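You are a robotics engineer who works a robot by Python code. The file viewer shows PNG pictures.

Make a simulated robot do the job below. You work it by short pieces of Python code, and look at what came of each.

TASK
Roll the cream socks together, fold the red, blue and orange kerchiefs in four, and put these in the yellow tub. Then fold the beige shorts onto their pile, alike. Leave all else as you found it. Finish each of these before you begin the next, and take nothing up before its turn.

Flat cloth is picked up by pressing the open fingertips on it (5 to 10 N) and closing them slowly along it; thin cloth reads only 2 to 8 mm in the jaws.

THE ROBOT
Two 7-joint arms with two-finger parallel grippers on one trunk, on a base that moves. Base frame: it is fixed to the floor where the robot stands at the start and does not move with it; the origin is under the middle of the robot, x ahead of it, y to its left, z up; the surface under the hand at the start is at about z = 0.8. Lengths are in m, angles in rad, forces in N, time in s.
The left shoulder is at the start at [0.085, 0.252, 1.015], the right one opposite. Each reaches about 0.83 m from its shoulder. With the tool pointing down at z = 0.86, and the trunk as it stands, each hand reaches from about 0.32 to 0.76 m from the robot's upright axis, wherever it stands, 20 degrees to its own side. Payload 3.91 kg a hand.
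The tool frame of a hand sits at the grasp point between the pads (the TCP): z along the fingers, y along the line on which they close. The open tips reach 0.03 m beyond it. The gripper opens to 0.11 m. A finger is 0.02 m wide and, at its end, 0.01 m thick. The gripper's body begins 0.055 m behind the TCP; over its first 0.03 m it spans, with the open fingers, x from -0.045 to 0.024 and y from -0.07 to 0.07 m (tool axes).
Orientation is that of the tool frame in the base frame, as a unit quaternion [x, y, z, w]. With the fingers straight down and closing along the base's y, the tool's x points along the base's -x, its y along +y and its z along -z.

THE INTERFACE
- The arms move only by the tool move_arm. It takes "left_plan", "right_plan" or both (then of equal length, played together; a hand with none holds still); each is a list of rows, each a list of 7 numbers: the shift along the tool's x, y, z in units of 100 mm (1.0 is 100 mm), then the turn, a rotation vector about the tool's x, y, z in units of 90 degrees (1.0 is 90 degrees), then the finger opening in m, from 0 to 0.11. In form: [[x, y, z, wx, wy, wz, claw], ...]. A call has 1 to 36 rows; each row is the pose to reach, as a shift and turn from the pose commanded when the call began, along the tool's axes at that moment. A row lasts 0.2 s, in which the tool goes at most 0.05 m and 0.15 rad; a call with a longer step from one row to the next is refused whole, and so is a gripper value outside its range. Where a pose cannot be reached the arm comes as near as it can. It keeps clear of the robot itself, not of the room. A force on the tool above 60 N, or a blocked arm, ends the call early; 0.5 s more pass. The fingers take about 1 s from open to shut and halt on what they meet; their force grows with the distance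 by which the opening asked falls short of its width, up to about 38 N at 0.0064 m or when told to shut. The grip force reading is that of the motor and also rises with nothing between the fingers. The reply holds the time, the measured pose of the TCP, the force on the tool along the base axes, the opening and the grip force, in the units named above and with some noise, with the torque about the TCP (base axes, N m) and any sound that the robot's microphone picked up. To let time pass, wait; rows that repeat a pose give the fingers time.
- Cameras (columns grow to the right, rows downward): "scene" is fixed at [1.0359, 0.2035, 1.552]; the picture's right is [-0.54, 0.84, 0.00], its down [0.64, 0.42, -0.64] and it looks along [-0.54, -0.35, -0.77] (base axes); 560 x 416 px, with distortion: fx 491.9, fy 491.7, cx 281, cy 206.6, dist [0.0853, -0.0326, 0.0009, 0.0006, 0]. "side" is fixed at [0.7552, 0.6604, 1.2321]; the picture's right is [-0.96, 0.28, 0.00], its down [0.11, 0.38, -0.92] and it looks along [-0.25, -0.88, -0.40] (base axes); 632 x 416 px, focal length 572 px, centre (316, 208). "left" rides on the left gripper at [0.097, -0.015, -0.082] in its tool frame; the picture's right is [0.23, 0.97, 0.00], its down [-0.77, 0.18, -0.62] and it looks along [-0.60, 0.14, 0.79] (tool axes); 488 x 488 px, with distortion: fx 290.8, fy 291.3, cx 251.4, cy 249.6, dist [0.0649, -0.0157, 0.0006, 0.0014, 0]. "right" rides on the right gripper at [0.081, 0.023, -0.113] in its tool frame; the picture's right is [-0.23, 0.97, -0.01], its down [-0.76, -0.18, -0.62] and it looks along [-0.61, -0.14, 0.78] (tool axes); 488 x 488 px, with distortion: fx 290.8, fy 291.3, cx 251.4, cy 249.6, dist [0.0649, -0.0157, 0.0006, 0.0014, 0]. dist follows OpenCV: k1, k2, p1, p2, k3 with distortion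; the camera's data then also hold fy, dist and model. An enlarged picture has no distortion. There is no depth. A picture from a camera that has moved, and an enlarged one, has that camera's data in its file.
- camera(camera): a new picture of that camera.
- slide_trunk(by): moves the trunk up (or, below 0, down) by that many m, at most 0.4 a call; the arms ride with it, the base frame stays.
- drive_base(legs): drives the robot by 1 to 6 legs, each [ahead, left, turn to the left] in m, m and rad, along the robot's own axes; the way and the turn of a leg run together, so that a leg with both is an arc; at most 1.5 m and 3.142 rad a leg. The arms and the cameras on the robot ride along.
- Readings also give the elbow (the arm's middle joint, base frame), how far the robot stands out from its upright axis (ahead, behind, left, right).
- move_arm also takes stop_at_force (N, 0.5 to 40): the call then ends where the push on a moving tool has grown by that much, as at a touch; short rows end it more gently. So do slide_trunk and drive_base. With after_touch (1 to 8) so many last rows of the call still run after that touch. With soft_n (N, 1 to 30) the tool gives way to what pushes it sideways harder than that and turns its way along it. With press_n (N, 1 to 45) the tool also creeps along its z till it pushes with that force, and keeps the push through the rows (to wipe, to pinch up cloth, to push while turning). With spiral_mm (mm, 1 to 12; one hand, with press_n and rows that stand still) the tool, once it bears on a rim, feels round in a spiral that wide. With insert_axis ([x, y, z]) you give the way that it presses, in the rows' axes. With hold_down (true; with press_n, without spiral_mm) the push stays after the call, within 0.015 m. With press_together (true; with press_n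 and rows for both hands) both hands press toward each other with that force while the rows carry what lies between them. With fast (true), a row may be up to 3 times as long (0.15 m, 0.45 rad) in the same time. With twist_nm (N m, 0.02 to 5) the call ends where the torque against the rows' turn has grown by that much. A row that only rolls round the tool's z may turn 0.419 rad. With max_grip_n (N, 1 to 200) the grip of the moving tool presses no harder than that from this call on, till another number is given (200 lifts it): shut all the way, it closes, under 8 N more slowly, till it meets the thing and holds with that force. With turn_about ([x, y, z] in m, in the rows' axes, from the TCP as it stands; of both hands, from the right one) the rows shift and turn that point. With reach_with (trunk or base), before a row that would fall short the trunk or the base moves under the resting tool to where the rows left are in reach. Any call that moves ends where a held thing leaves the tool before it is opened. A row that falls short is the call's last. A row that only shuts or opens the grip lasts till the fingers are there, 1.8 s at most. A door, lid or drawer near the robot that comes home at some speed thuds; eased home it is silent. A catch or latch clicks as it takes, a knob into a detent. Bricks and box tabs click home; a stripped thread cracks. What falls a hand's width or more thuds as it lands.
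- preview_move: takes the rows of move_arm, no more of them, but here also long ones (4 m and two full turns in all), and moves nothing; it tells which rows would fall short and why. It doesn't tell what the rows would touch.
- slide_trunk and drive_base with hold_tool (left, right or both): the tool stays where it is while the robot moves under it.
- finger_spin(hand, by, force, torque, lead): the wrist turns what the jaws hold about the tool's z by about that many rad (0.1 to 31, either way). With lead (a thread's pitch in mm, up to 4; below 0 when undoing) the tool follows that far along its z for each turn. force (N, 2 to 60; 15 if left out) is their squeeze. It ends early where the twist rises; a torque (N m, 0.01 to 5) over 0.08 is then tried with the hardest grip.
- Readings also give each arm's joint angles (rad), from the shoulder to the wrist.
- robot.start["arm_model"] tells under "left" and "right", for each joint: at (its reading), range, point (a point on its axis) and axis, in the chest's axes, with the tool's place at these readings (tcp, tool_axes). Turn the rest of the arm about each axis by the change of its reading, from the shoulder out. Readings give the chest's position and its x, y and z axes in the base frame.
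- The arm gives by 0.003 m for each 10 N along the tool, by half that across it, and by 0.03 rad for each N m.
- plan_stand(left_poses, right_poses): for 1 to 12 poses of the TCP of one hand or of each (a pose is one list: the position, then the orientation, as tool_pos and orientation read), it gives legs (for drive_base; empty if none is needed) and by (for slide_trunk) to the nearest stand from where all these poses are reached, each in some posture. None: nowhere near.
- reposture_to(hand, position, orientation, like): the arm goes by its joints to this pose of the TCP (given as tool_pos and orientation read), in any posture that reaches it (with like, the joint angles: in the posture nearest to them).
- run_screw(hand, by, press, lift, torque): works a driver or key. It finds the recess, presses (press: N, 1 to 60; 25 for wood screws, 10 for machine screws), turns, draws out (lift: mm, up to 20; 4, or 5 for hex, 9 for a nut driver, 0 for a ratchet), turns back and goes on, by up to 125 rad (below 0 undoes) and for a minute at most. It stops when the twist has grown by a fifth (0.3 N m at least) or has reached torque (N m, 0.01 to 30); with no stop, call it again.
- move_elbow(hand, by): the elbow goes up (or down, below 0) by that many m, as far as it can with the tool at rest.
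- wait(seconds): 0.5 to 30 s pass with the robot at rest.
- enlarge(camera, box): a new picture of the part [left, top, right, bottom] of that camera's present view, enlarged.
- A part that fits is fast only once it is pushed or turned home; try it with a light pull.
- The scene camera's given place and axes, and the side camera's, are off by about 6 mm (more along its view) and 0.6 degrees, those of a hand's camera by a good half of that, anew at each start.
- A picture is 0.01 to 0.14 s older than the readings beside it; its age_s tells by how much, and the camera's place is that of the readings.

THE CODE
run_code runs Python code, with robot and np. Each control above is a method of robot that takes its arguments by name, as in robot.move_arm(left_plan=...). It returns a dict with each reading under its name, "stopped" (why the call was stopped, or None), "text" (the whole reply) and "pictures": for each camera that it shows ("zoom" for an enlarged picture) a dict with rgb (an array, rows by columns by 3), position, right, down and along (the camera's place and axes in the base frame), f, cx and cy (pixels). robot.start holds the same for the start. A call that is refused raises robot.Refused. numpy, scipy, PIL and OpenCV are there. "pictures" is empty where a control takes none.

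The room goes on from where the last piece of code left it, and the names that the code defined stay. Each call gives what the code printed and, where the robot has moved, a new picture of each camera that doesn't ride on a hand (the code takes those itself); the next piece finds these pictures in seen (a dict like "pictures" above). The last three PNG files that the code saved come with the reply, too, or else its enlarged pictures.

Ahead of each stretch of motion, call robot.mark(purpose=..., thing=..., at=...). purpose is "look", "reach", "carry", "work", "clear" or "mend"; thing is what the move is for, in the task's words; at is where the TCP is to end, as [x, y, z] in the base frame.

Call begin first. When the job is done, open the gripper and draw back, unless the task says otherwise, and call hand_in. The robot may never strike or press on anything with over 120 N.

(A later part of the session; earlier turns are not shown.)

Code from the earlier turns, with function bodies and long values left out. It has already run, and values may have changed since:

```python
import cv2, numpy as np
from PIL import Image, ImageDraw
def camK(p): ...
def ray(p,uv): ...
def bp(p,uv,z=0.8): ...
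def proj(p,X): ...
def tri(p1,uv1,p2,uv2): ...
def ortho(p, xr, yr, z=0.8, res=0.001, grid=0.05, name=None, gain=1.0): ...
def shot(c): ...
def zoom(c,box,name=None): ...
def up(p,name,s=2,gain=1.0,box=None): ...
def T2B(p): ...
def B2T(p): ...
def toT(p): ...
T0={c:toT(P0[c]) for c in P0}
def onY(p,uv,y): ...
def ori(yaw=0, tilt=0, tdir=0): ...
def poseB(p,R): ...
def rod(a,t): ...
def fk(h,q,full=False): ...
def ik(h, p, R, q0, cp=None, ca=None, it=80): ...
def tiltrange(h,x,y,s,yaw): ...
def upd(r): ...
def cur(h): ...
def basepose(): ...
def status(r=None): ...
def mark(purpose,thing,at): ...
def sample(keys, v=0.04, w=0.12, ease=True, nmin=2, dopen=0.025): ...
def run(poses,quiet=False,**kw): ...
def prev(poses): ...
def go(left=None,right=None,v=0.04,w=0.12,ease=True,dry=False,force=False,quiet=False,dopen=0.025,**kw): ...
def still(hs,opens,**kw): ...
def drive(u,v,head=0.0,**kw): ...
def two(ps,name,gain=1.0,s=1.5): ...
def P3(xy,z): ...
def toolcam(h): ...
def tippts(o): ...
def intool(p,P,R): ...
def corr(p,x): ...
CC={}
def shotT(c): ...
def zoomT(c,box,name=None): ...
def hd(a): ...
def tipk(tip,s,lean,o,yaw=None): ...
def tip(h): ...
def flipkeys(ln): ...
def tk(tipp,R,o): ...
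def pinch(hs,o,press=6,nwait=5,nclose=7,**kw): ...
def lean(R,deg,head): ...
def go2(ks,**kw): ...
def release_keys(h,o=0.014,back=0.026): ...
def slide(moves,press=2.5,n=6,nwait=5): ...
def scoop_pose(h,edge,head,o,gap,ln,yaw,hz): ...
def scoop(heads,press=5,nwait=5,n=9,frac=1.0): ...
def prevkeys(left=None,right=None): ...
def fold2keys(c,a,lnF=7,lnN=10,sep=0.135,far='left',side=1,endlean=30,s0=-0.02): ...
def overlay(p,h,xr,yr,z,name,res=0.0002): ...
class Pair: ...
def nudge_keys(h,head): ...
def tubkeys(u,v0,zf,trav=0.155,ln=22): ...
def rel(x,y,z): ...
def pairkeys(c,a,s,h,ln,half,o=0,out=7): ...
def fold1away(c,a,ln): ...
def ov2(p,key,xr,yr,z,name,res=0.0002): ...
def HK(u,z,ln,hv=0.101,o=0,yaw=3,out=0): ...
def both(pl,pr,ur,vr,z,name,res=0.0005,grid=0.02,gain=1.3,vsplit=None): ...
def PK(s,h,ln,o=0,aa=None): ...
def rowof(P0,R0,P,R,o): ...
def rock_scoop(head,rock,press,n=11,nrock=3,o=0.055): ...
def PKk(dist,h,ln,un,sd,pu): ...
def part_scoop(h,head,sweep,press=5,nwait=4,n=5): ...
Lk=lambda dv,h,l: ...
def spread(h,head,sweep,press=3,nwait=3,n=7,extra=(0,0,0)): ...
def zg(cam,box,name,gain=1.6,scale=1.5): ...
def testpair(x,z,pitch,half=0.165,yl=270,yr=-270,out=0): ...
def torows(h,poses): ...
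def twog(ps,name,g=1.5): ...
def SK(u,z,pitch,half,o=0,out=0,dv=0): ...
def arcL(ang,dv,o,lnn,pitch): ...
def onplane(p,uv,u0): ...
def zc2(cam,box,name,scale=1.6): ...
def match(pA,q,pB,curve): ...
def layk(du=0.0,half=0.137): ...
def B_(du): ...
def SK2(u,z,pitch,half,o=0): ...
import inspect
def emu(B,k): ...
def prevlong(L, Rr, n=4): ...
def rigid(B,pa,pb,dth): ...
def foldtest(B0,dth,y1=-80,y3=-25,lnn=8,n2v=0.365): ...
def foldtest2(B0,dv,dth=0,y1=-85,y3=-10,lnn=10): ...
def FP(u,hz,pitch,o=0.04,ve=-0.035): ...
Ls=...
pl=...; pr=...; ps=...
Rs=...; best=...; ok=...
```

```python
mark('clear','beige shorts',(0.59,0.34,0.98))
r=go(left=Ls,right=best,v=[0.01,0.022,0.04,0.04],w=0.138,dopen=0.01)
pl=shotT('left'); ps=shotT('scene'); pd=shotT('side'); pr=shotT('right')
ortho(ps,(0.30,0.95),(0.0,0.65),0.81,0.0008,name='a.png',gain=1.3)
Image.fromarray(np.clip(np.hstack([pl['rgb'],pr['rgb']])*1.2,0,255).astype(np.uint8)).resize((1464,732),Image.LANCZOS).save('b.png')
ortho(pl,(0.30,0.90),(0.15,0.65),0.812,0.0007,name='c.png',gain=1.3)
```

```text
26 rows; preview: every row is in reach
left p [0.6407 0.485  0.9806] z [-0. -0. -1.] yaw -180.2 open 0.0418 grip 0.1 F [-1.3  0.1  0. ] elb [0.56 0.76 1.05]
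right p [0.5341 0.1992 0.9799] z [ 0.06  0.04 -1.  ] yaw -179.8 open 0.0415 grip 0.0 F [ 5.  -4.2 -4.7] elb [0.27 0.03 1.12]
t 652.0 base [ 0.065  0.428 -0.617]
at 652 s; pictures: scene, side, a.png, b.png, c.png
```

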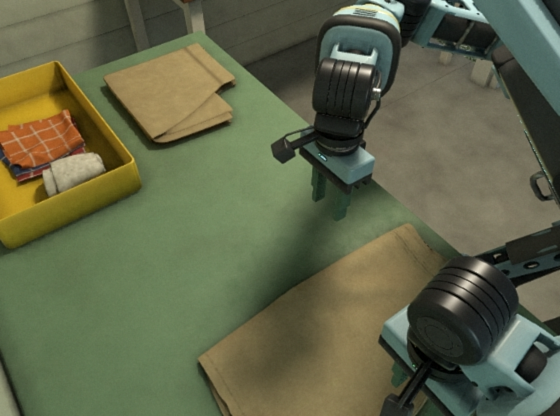

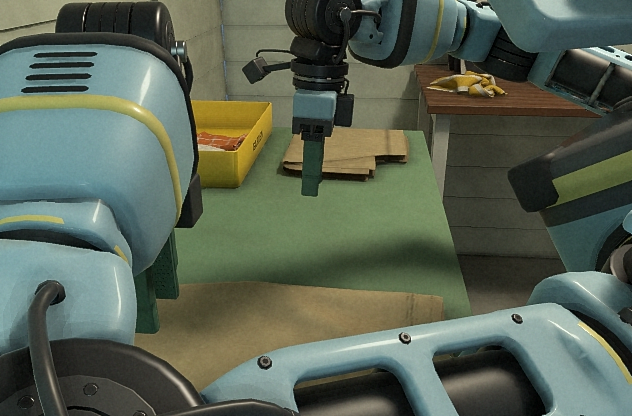

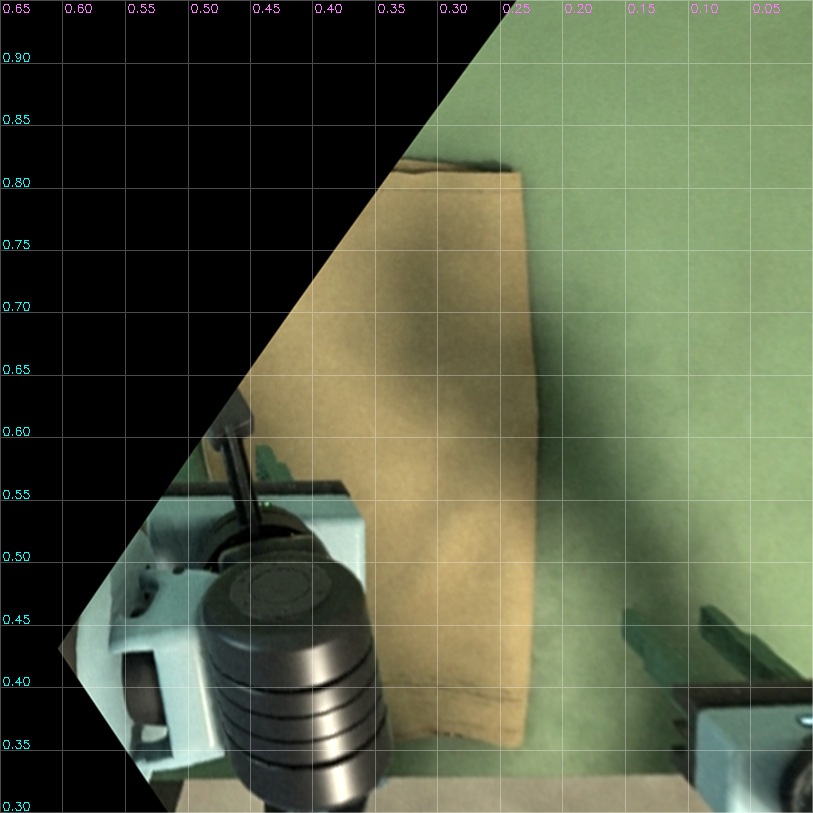

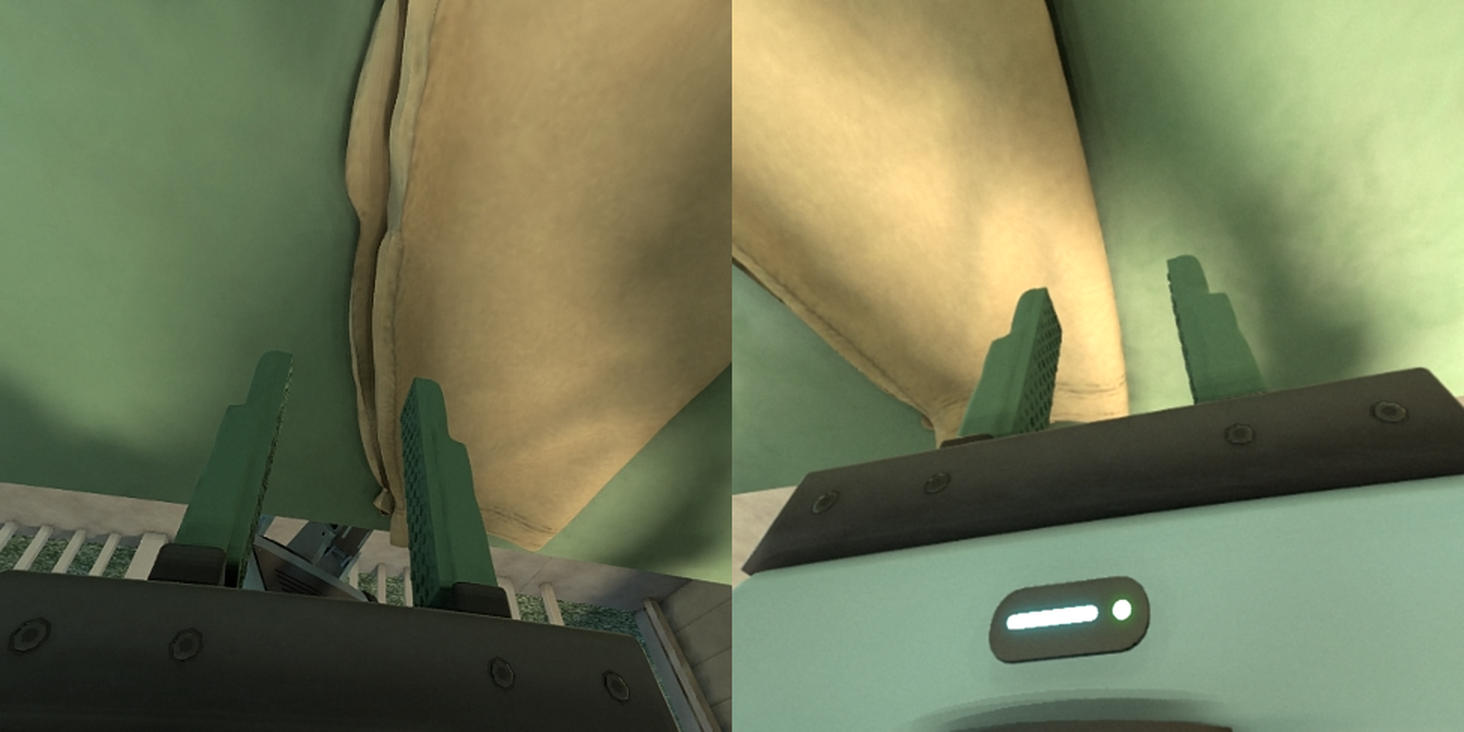

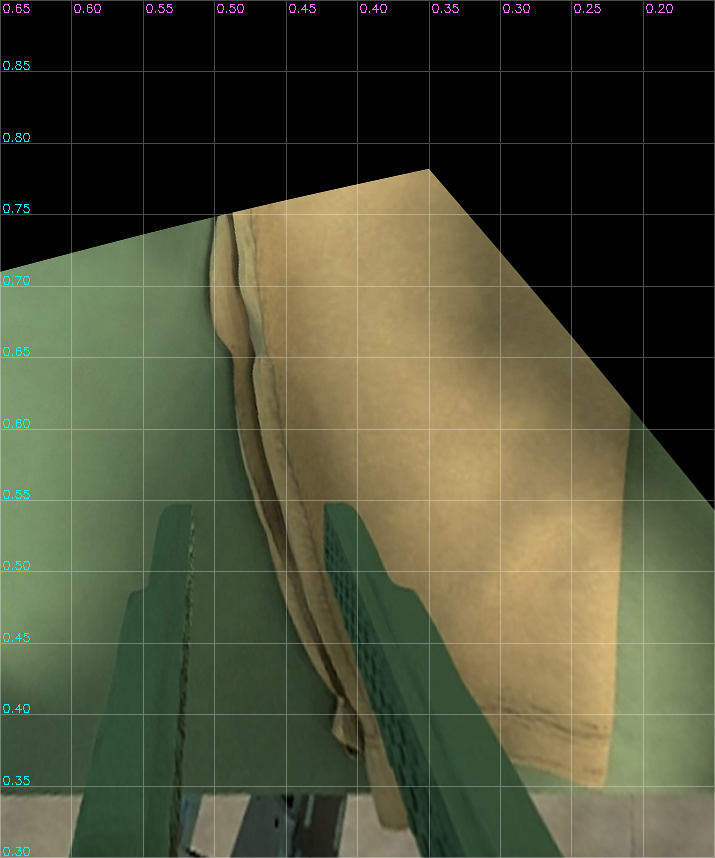

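```python
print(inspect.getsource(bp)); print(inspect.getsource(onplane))
pd0=corr(toT(T0['side']),CC['side']) if False else pd
def ray(p,uv):
    a=bp(p,uv,0.8); a=np.array(a).ravel(); o=np.array(p['position']); return o,(a-o)/np.linalg.norm(a-o)
o,d=ray(pd,(428,106)); t=(-0.74-o[1])/d[1]; c=o+t*d; print('corner',c)
for nm,uv in (('dark tie base',(470,70)),('yellow',(470,92)),('far corner',(415,65)),('green',(570,90)),('purple',(548,70))):
    print(nm,np.round(bp(pd,uv,c[2]),3))
zs=zoomT('scene',[90,25,250,160],'z.png')
ortho(zs,(0.33,0.72),(-0.58,-0.18),0.838,0.0005,grid=0.02,name='a.png',gain=1.2)
zg('side',[270,110,430,200],'b.png',gain=1.2,scale=1.6)
zg('side',[400,0,632,150],'c.png',gain=1.2,scale=1.5)
```

```text
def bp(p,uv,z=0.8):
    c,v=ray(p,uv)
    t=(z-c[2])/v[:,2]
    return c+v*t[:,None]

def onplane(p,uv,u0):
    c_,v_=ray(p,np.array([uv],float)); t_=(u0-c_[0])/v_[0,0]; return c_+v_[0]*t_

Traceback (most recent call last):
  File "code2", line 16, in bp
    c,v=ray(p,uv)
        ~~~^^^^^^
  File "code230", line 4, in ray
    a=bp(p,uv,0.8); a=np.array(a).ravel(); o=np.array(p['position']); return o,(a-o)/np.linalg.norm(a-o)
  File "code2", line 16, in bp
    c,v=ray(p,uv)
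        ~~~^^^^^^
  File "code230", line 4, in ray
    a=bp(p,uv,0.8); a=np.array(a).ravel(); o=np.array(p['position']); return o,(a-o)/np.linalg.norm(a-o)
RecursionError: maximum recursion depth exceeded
at 652 s; pictures: none, as the robot has not moved
```

```python
import linecache,re
src=''.join(linecache.getlines('code2'))
m=re.search(r'^def ray\(.*?(?=^def )',src,re.S|re.M); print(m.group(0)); exec(m.group(0),globals())
o_,d_=ray(pd,np.array([(428,106)],float)); c_=o_+d_[0]*((-0.74-o_[1])/d_[0,1]); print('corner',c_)
for nm,uv in (('dark tie base',(470,70)),('yellow',(470,92)),('far corner',(415,65)),('green',(570,90)),('purple',(548,70))):
    print(nm,np.round(bp(pd,np.array([uv],float),c_[2]),3))
zs=zoomT('scene',[90,25,250,160],'z.png')
ortho(zs,(0.33,0.72),(-0.58,-0.18),0.838,0.0005,grid=0.02,name='a.png',gain=1.2)
zg('side',[270,110,430,200],'b.png',gain=1.2,scale=1.6)
zg('side',[400,0,632,150],'c.png',gain=1.2,scale=1.5)
```

```text
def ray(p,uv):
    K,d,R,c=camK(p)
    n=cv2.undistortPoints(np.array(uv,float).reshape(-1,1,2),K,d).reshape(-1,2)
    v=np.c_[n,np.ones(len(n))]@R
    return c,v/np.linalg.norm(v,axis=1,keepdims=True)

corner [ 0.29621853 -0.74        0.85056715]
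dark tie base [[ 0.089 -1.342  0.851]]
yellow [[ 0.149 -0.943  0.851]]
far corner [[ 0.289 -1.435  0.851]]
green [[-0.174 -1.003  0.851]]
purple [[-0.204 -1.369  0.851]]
at 652 s; pictures: a.png, b.png, c.png
```

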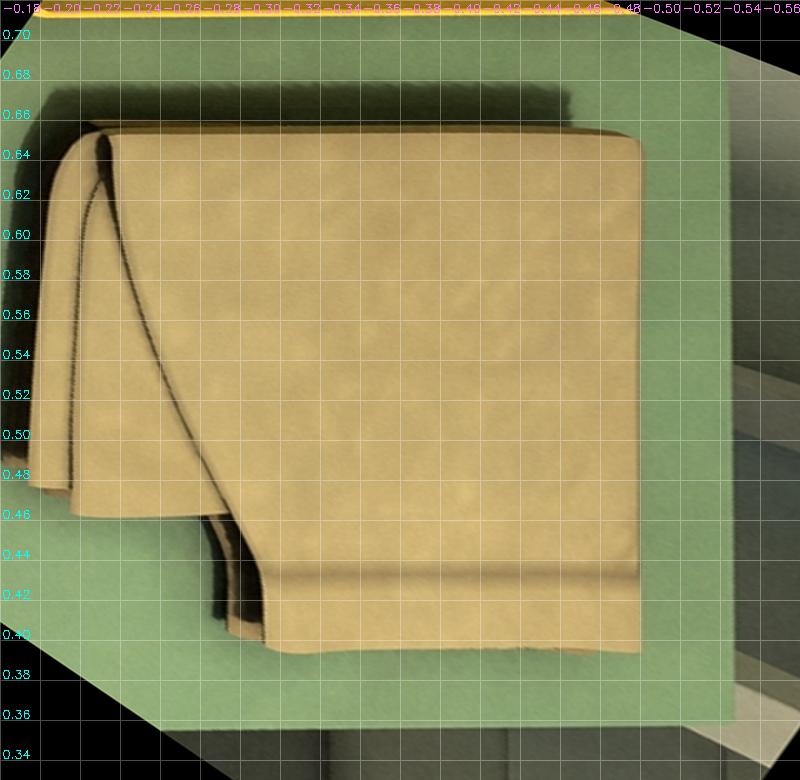

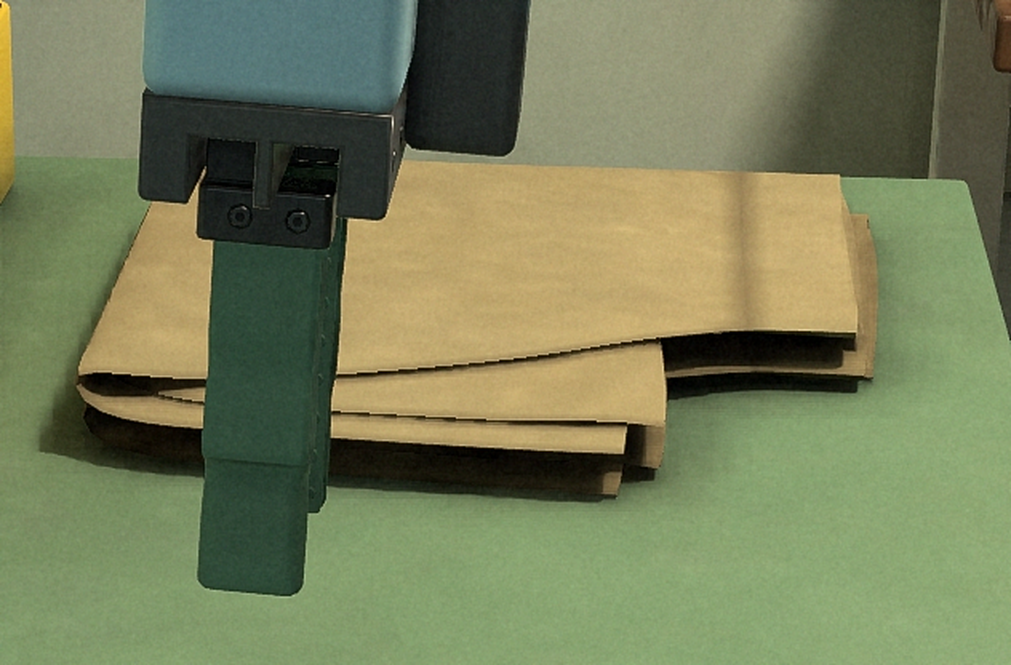

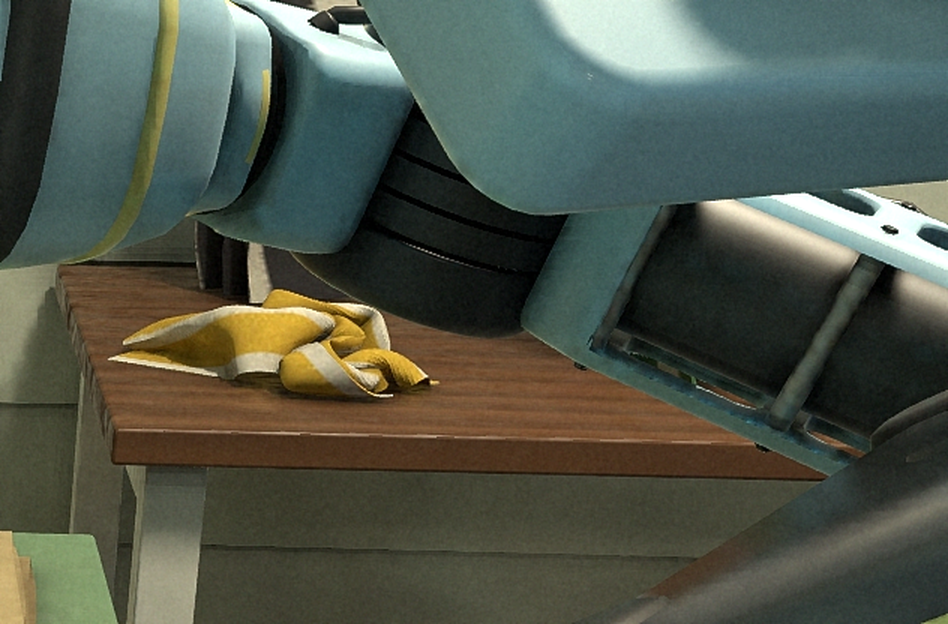

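```python
mark('reach','beige shorts',(0.59,0.34,0.98))
r=drive(0.07,0.335,0.0,hold_tool='both')
pl=shotT('left'); ps=shotT('scene'); pd=shotT('side'); pr=shotT('right')
zg('side',[300,260,480,416],'a.png',gain=1.5,scale=1.5)
zg('scene',[380,200,520,340],'b.png',gain=1.8,scale=1.3)
zg('left',[200,250,330,390],'c.png',gain=1.8,scale=1.3)
```

```text
left p [0.6441 0.4712 0.9808] z [-0.  0. -1.] yaw -181.6 open 0.0418 grip 0.1 F [-1.2 -0.3 -0.3] elb [0.47 0.71 1.09]
right p [0.5301 0.1887 0.98  ] z [ 0.06  0.03 -1.  ] yaw -180.9 open 0.0415 grip 0.0 F [ 6.9 -0.6 -4.9] elb [ 0.4  -0.1   1.13]
t 657.3 base [ 0.071  0.336 -0.024]
at 657 s; pictures: scene, side, a.png, b.png, c.png
```

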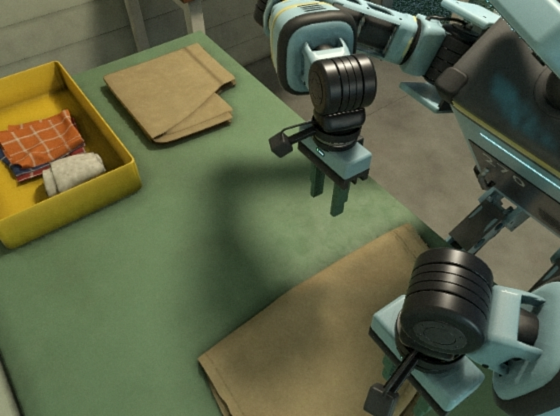

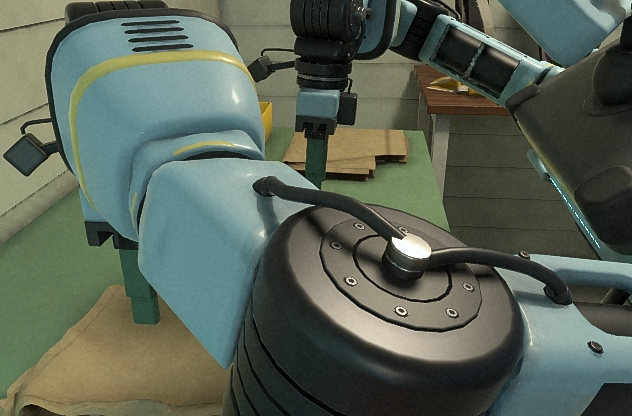

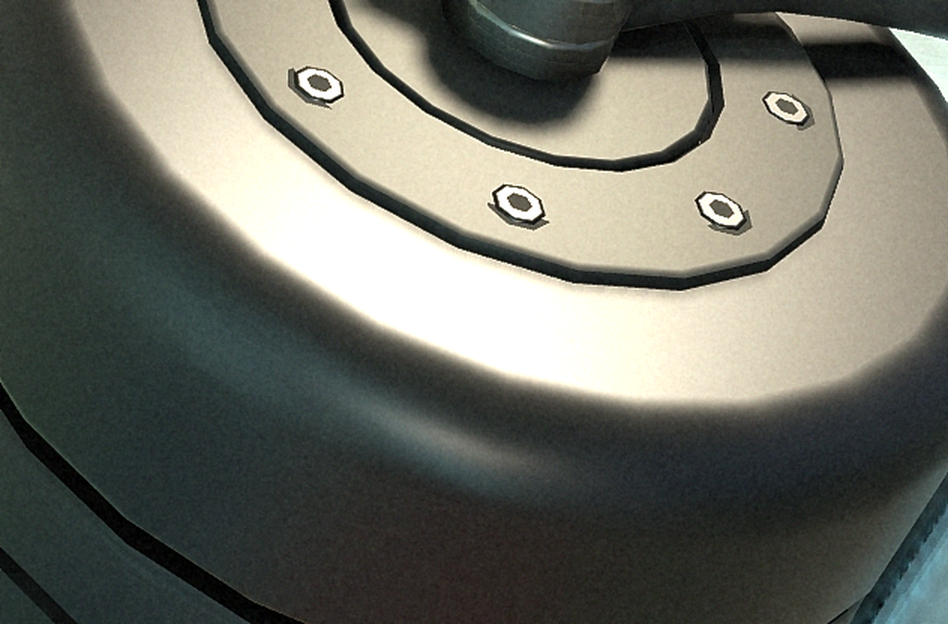

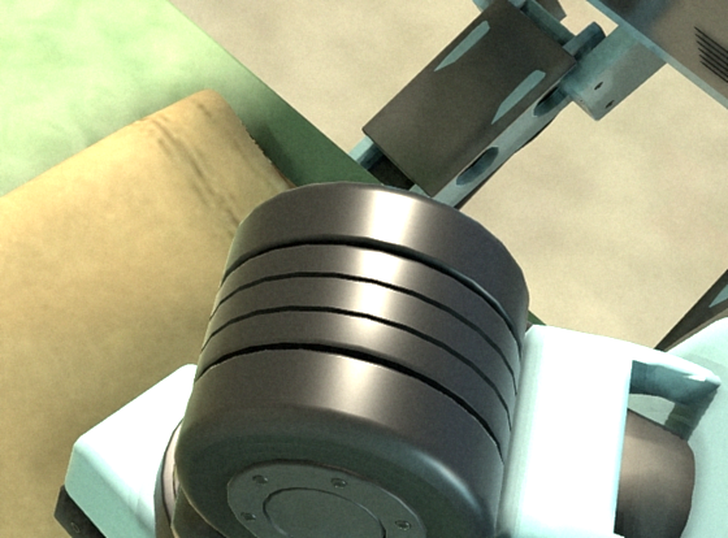

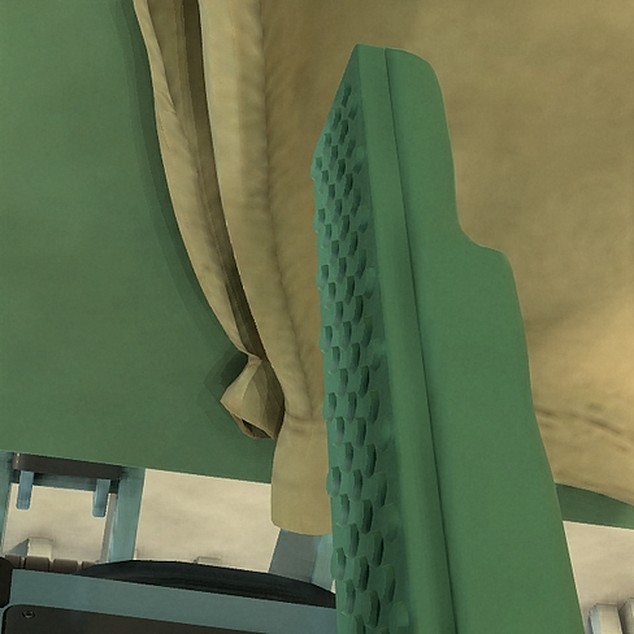

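```python
def GP(hz,EL=(0.624,0.487),ER=(0.616,0.219),oL=0.050,oR=0.042,ln=4):
    return (scoop_pose('left',EL,-90,oL,0.008,ln,180,hz),scoop_pose('right',ER,90,oR,0.009,ln,-180,hz))
mark('reach','beige shorts',(0.62,0.35,0.835))
r=go2([GP(0.085),GP(0.036)],v=[0.04,0.025])
pl=shotT('left'); pr=shotT('right')
overlay(pl,'left',(0.54,0.70),(0.39,0.55),0.808,'a.png')
overlay(pr,'right',(0.54,0.70),(0.15,0.31),0.808,'b.png')
Image.fromarray(np.clip(np.hstack([pl['rgb'],pr['rgb']])*1.2,0,255).astype(np.uint8)).resize((1464,732),Image.LANCZOS).save('c.png')
```

```text
7 rows; preview: every row is in reach
left p [0.6244 0.4724 0.8684] z [-0.01 -0.07 -1.  ] yaw -179.9 open 0.0498 grip 0.0 F [-0.9 -0.5  0.1] elb [0.46 0.74 1.03]
right p [0.6159 0.2286 0.8649] z [ 0.    0.07 -1.  ] yaw -180.3 open 0.0415 grip 0.1 F [ 6.9 -0.9 -4.9] elb [ 0.45 -0.05  1.06]
t 659.1 base [ 0.071  0.336 -0.024]
at 659 s; pictures: scene, side, a.png, b.png, c.png
```

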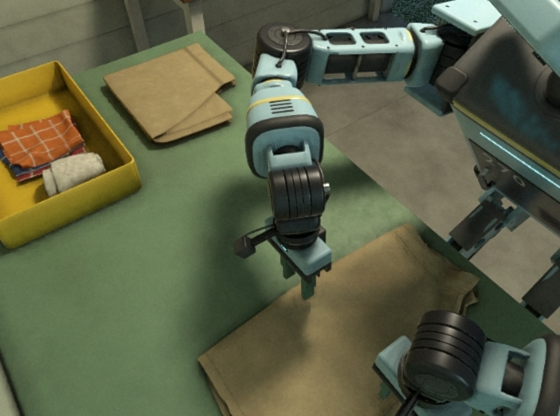

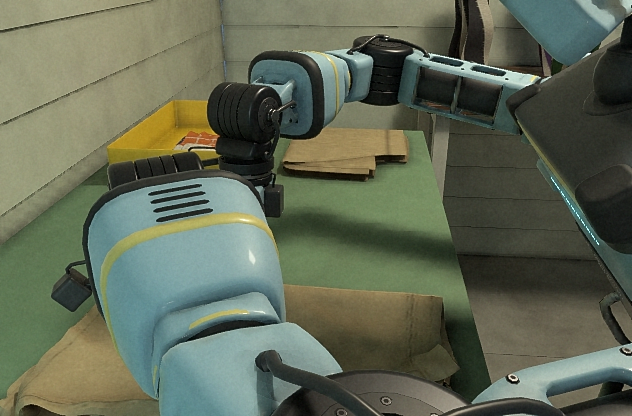

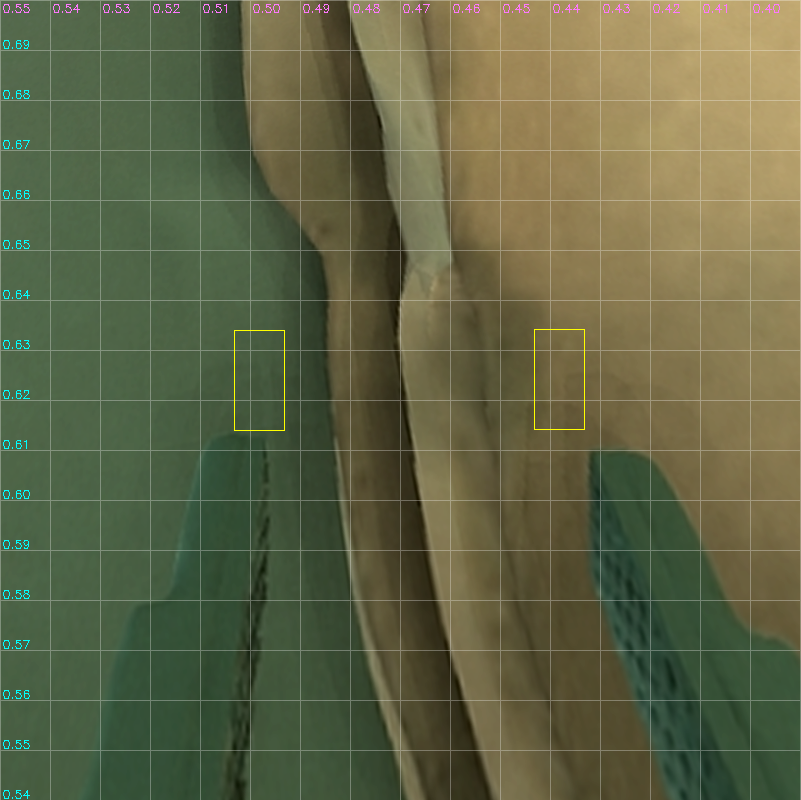

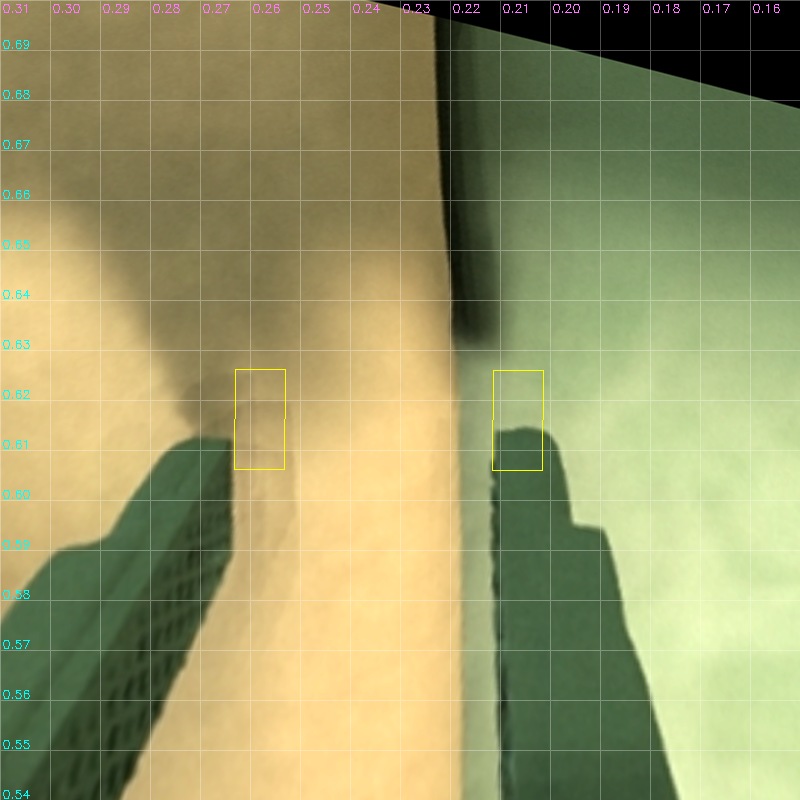

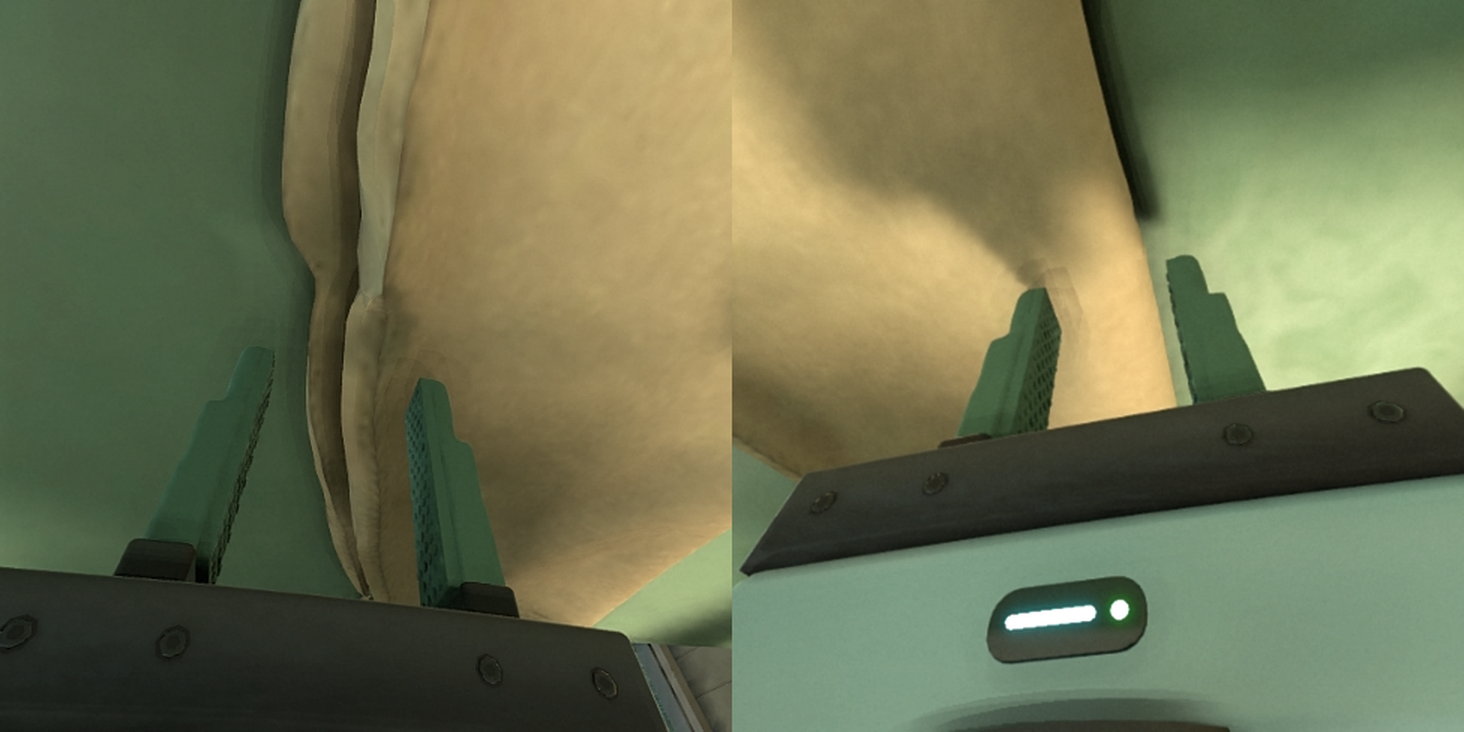

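```python
r=go2([GP(0.008,EL=(0.624,0.486),ER=(0.616,0.216),oR=0.044)],v=0.014)
r=scoop({'left':-90,'right':90},press=7,nwait=4)
pl=shotT('left'); pr=shotT('right')
Image.fromarray(np.clip(np.hstack([pl['rgb'],pr['rgb']])*1.2,0,255).astype(np.uint8)).resize((1464,732),Image.LANCZOS).save('c.png')
zg('left',[130,130,330,330],'a.png',gain=1.8,scale=1.2)
zg('right',[160,110,360,310],'b.png',gain=1.5,scale=1.2)
```

```text
4 rows; preview: every row is in reach
left p [0.6233 0.471  0.8416] z [ 0.01 -0.07 -1.  ] yaw -179.8 open 0.0498 grip 0.2 F [-1.4 -0.5 -0.1] elb [0.46 0.74 1.02]
right p [0.6157 0.227  0.8379] z [-0.    0.07 -1.  ] yaw -179.8 open 0.0442 grip 0.2 F [ 6.8 -0.9 -4.8] elb [ 0.45 -0.05  1.05]
t 660.5 base [ 0.071  0.336 -0.024]
left p [0.6235 0.4453 0.8389] z [ 0.01 -0.07 -1.  ] yaw -180.1 open 0.0045 grip 8.5 F [-0.   0.9  5.6] elb [0.47 0.72 1.02]
right p [0.6156 0.2489 0.8313] z [ 0.    0.08 -1.  ] yaw -179.9 open 0.008 grip 37.6 F [ 6.  -3.8  6.8] elb [ 0.46 -0.03  1.05]
t 663.5 base [ 0.071  0.336 -0.024]
at 664 s; pictures: scene, side, c.png, a.png, b.png
```

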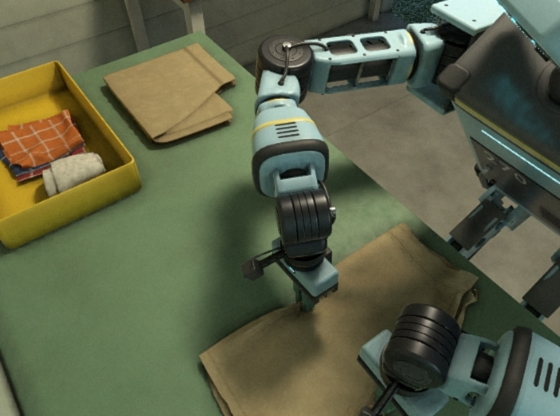

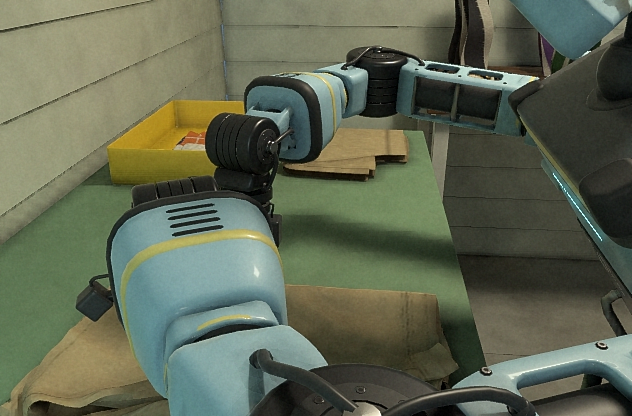

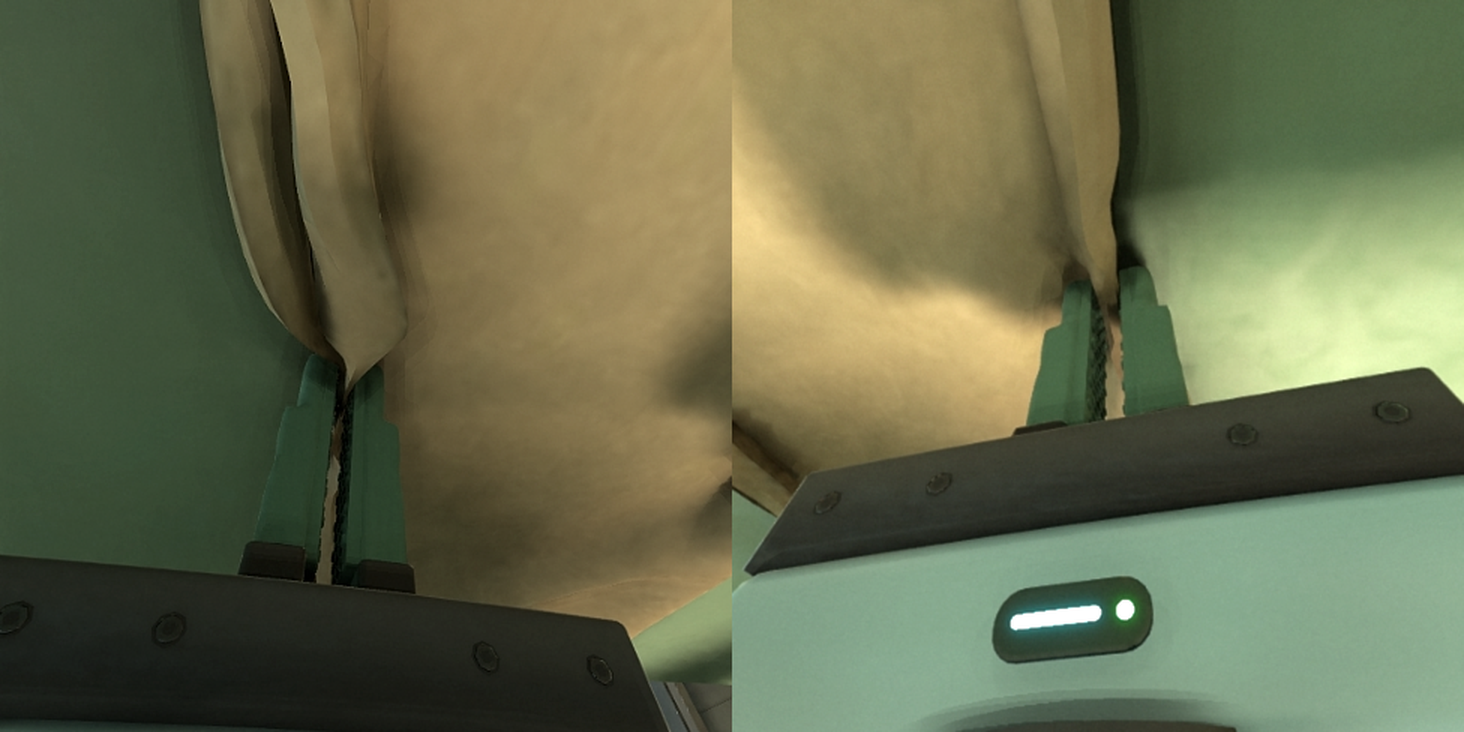

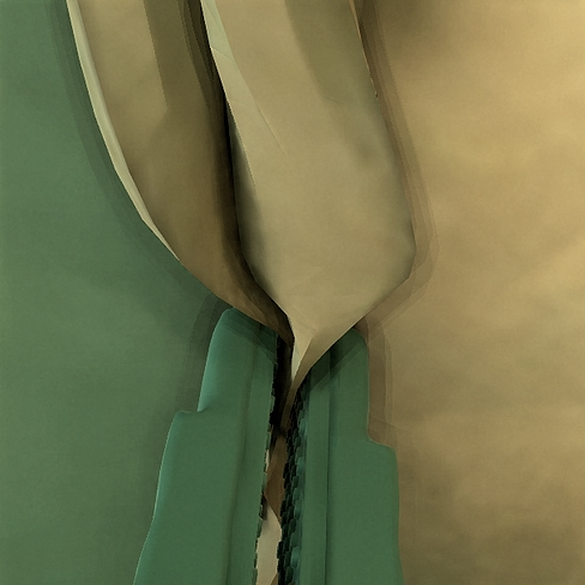

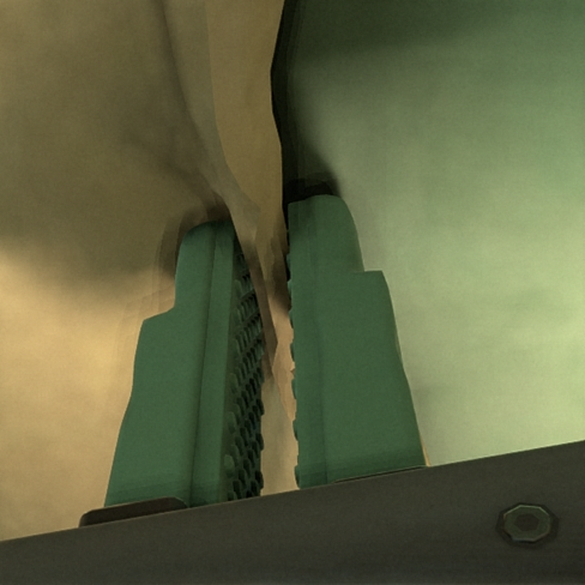

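```python
print(tip('left'),tip('right'))
def HK(u,vm,z,half,out,pitch=0,o=0,du=0.0,outR=None):
    return (tk((u+du,vm+half,z+0.003),lean(ori(180,out,-90),pitch,0),o),tk((u-du,vm-half,z),lean(ori(-180,out if outR is None else outR,90),pitch,0),o))
mark('carry','beige shorts',(0.61,0.347,0.93))
r=go2([HK(0.615,0.347,0.895,0.097,12,du=0.003)],v=0.022)
pl=shotT('left'); pr=shotT('right'); ps=shotT('scene')
Image.fromarray(np.clip(np.hstack([pl['rgb'],pr['rgb']])*1.2,0,255).astype(np.uint8)).resize((1464,732),Image.LANCZOS).save('c.png')
```

```text
[0.62378819 0.44316049 0.80897798] [0.61567759 0.25121608 0.80139047]
6 rows; preview: every row is in reach
left p [0.6189 0.4504 0.9243] z [-0.01 -0.21 -0.98] yaw -179.9 open 0.0045 grip 8.2 F [-1.2 -0.8 -1. ] elb [0.46 0.74 1.05]
right p [0.6124 0.2451 0.9184] z [-0.01  0.21 -0.98] yaw -180.1 open 0.0045 grip 25.1 F [ 6.9 -0.6 -5.4] elb [ 0.45 -0.05  1.08]
t 665.3 base [ 0.071  0.336 -0.024]
at 665 s; pictures: scene, side, c.png
```

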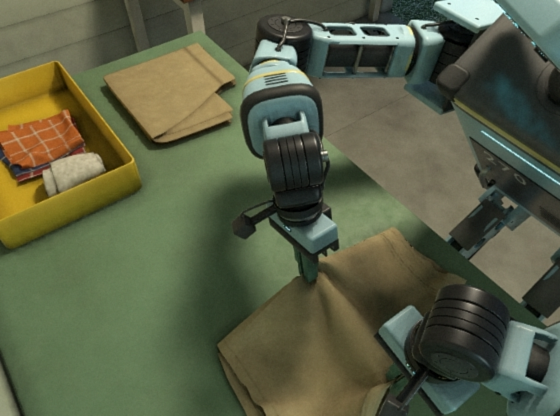

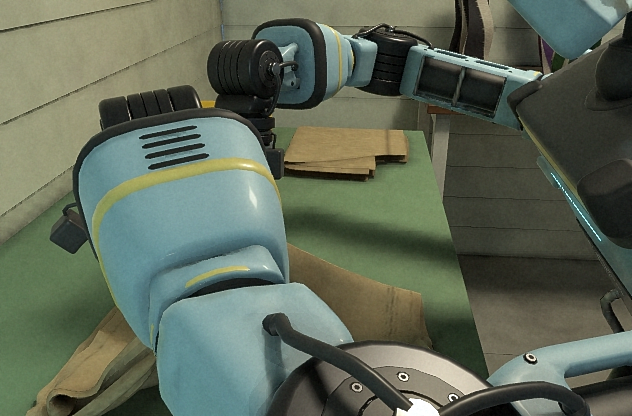

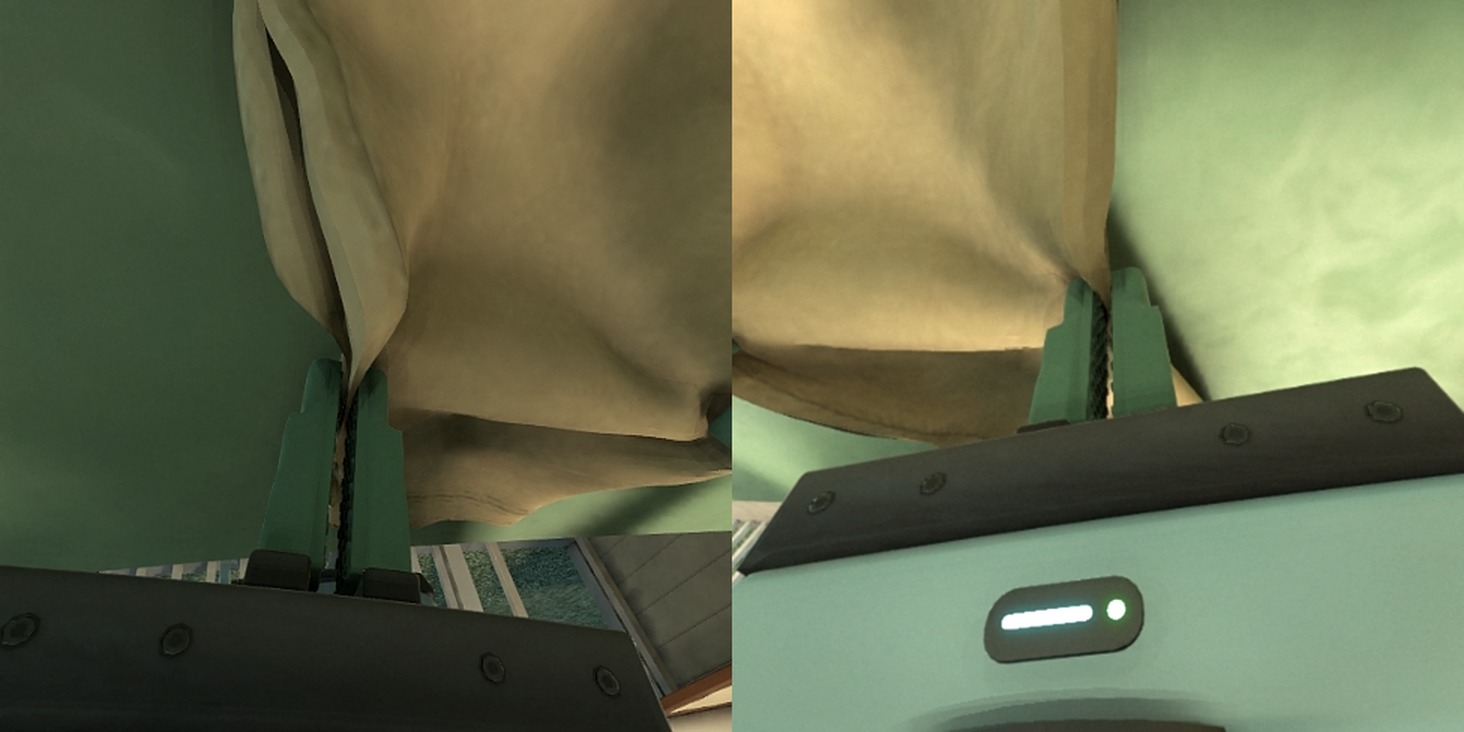

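```python
print([l for l in robot.start['text'].split('\n') if 'stands' in l])
PZ=0.836; vm=-0.376
def laykeys(out=25,p0=8,p1=0):
    return [HK(0.385,vm,1.125,0.098,out,p0),HK(0.425,vm,PZ+0.205,0.098,out,p0),HK(0.495,vm,PZ+0.17,0.098,out,p0/2),HK(0.57,vm,PZ+0.10,0.098,out,p1),HK(0.648,vm,PZ+0.025,0.098,out,p1)]
for B in [(0.0,-0.27,0),(-0.02,-0.29,0),(0.0,-0.31,0),(0.02,-0.25,-8)]:
  for p1 in (0,-12):
    ks=laykeys(p1=p1)
    t=prevlong([HK(0.6,0.347,1.08,0.098,22)[0]]+[emu(B,k[0]) for k in ks],[HK(0.6,0.347,1.08,0.098,22)[1]]+[emu(B,k[1]) for k in ks],n=5)
    print(B,p1,t[:400].replace('\n',' | '))
```

```text
['stands out: [0.45, 0.32, 0.51, 0.5]']
(0.0, -0.27, 0) 0 left hand would fall short: row 10, 11, 12, 13, 14, 15, 16 (row 10: the arm would meet the robot's body; short by 0.042 m and 0.035 rad; another posture of the arm reaches the last pose; with reach_with the robot looks for a place from which the rows are in reach)
(0.0, -0.27, 0) -12 left hand would fall short: row 10, 11, 12, 13, 14, 15, 16 (row 10: the arm would meet the robot's body; short by 0.042 m and 0.035 rad; another posture of the arm reaches the last pose; with reach_with the robot looks for a place from which the rows are in reach)
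(-0.02, -0.29, 0) 0 left hand would fall short: row 10, 11, 12 (row 10: the arm would meet the robot's body; short by 0.014 m and 0.017 rad; another posture of the arm reaches the last pose; with reach_with the robot looks for a place from which the rows are in reach)
(-0.02, -0.29, 0) -12 left hand would fall short: row 10, 11, 12 (row 10: the arm would meet the robot's body; short by 0.014 m and 0.017 rad; another posture of the arm reaches the last pose; with reach_with the robot looks for a place from which the rows are in reach)
(0.0, -0.31, 0) 0 left hand would fall short: row 10, 11 (row 10: the arm would meet the robot's body; short by 0.012 m and 0.017 rad; another posture of the arm reaches the last pose; with reach_with the robot looks for a place from which the rows are in reach)
(0.0, -0.31, 0) -12 left hand would fall short: row 10, 11 (row 10: the arm would meet the robot's body; short by 0.012 m and 0.017 rad; another posture of the arm reaches the last pose; with reach_with the robot looks for a place from which the rows are in reach)
(0.02, -0.25, -8) 0 left hand would fall short: row 10, 11, 12, 13, 14 (row 10: the arm would meet the robot's body; short by 0.037 m and 0.035 rad; another posture of the arm reaches the last pose; with reach_with the robot looks for a place from which the rows are in reach)
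(0.02, -0.25, -8) -12 left hand would fall short: row 10, 11, 12, 13, 14 (row 10: the arm would meet the robot's body; short by 0.037 m and 0.035 rad; another posture of the arm reaches the last pose; with reach_with the robot looks for a place from which the rows are in reach)
at 665 s; pictures: scene, side
```

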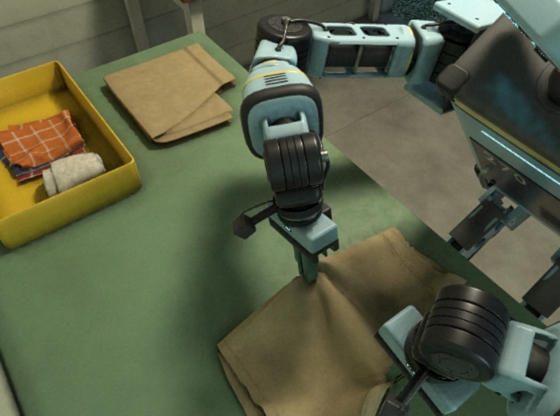

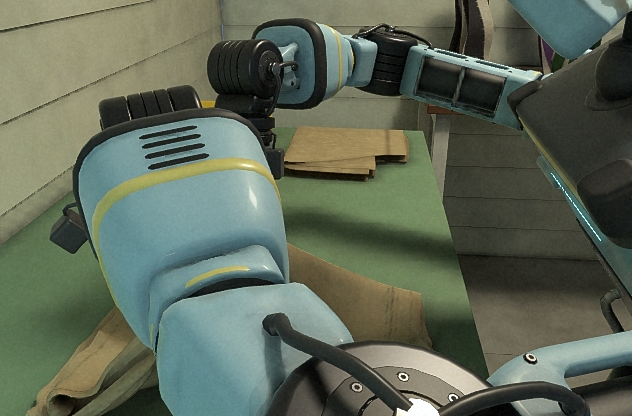

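```python
for B in [(-0.01,-0.30,0),(-0.025,-0.31,0),(-0.04,-0.33,0)]:
  for out,p0,p1 in ((25,0,0),(33,0,0),(33,0,-10),(33,-6,0)):
    ks=laykeys(out,p0,p1)
    t=prevlong([HK(0.6,0.347,1.08,0.098,22)[0]]+[emu(B,k[0]) for k in ks],[HK(0.6,0.347,1.08,0.098,22)[1]]+[emu(B,k[1]) for k in ks],n=5)
    print(B,out,p0,p1,re.sub(r'; (another|the last|no clear).*?\)','',t).replace('\n',' | '))
```

```text
(-0.01, -0.3, 0) 25 0 0 every row is in reach
(-0.01, -0.3, 0) 33 0 0 every row is in reach
(-0.01, -0.3, 0) 33 0 -10 every row is in reach
(-0.01, -0.3, 0) 33 -6 0 every row is in reach
(-0.025, -0.31, 0) 25 0 0 every row is in reach
(-0.025, -0.31, 0) 33 0 0 every row is in reach
(-0.025, -0.31, 0) 33 0 -10 every row is in reach
(-0.025, -0.31, 0) 33 -6 0 every row is in reach
(-0.04, -0.33, 0) 25 0 0 every row is in reach
(-0.04, -0.33, 0) 33 0 0 every row is in reach
(-0.04, -0.33, 0) 33 0 -10 every row is in reach
(-0.04, -0.33, 0) 33 -6 0 every row is in reach
at 665 s; pictures: scene, side
```

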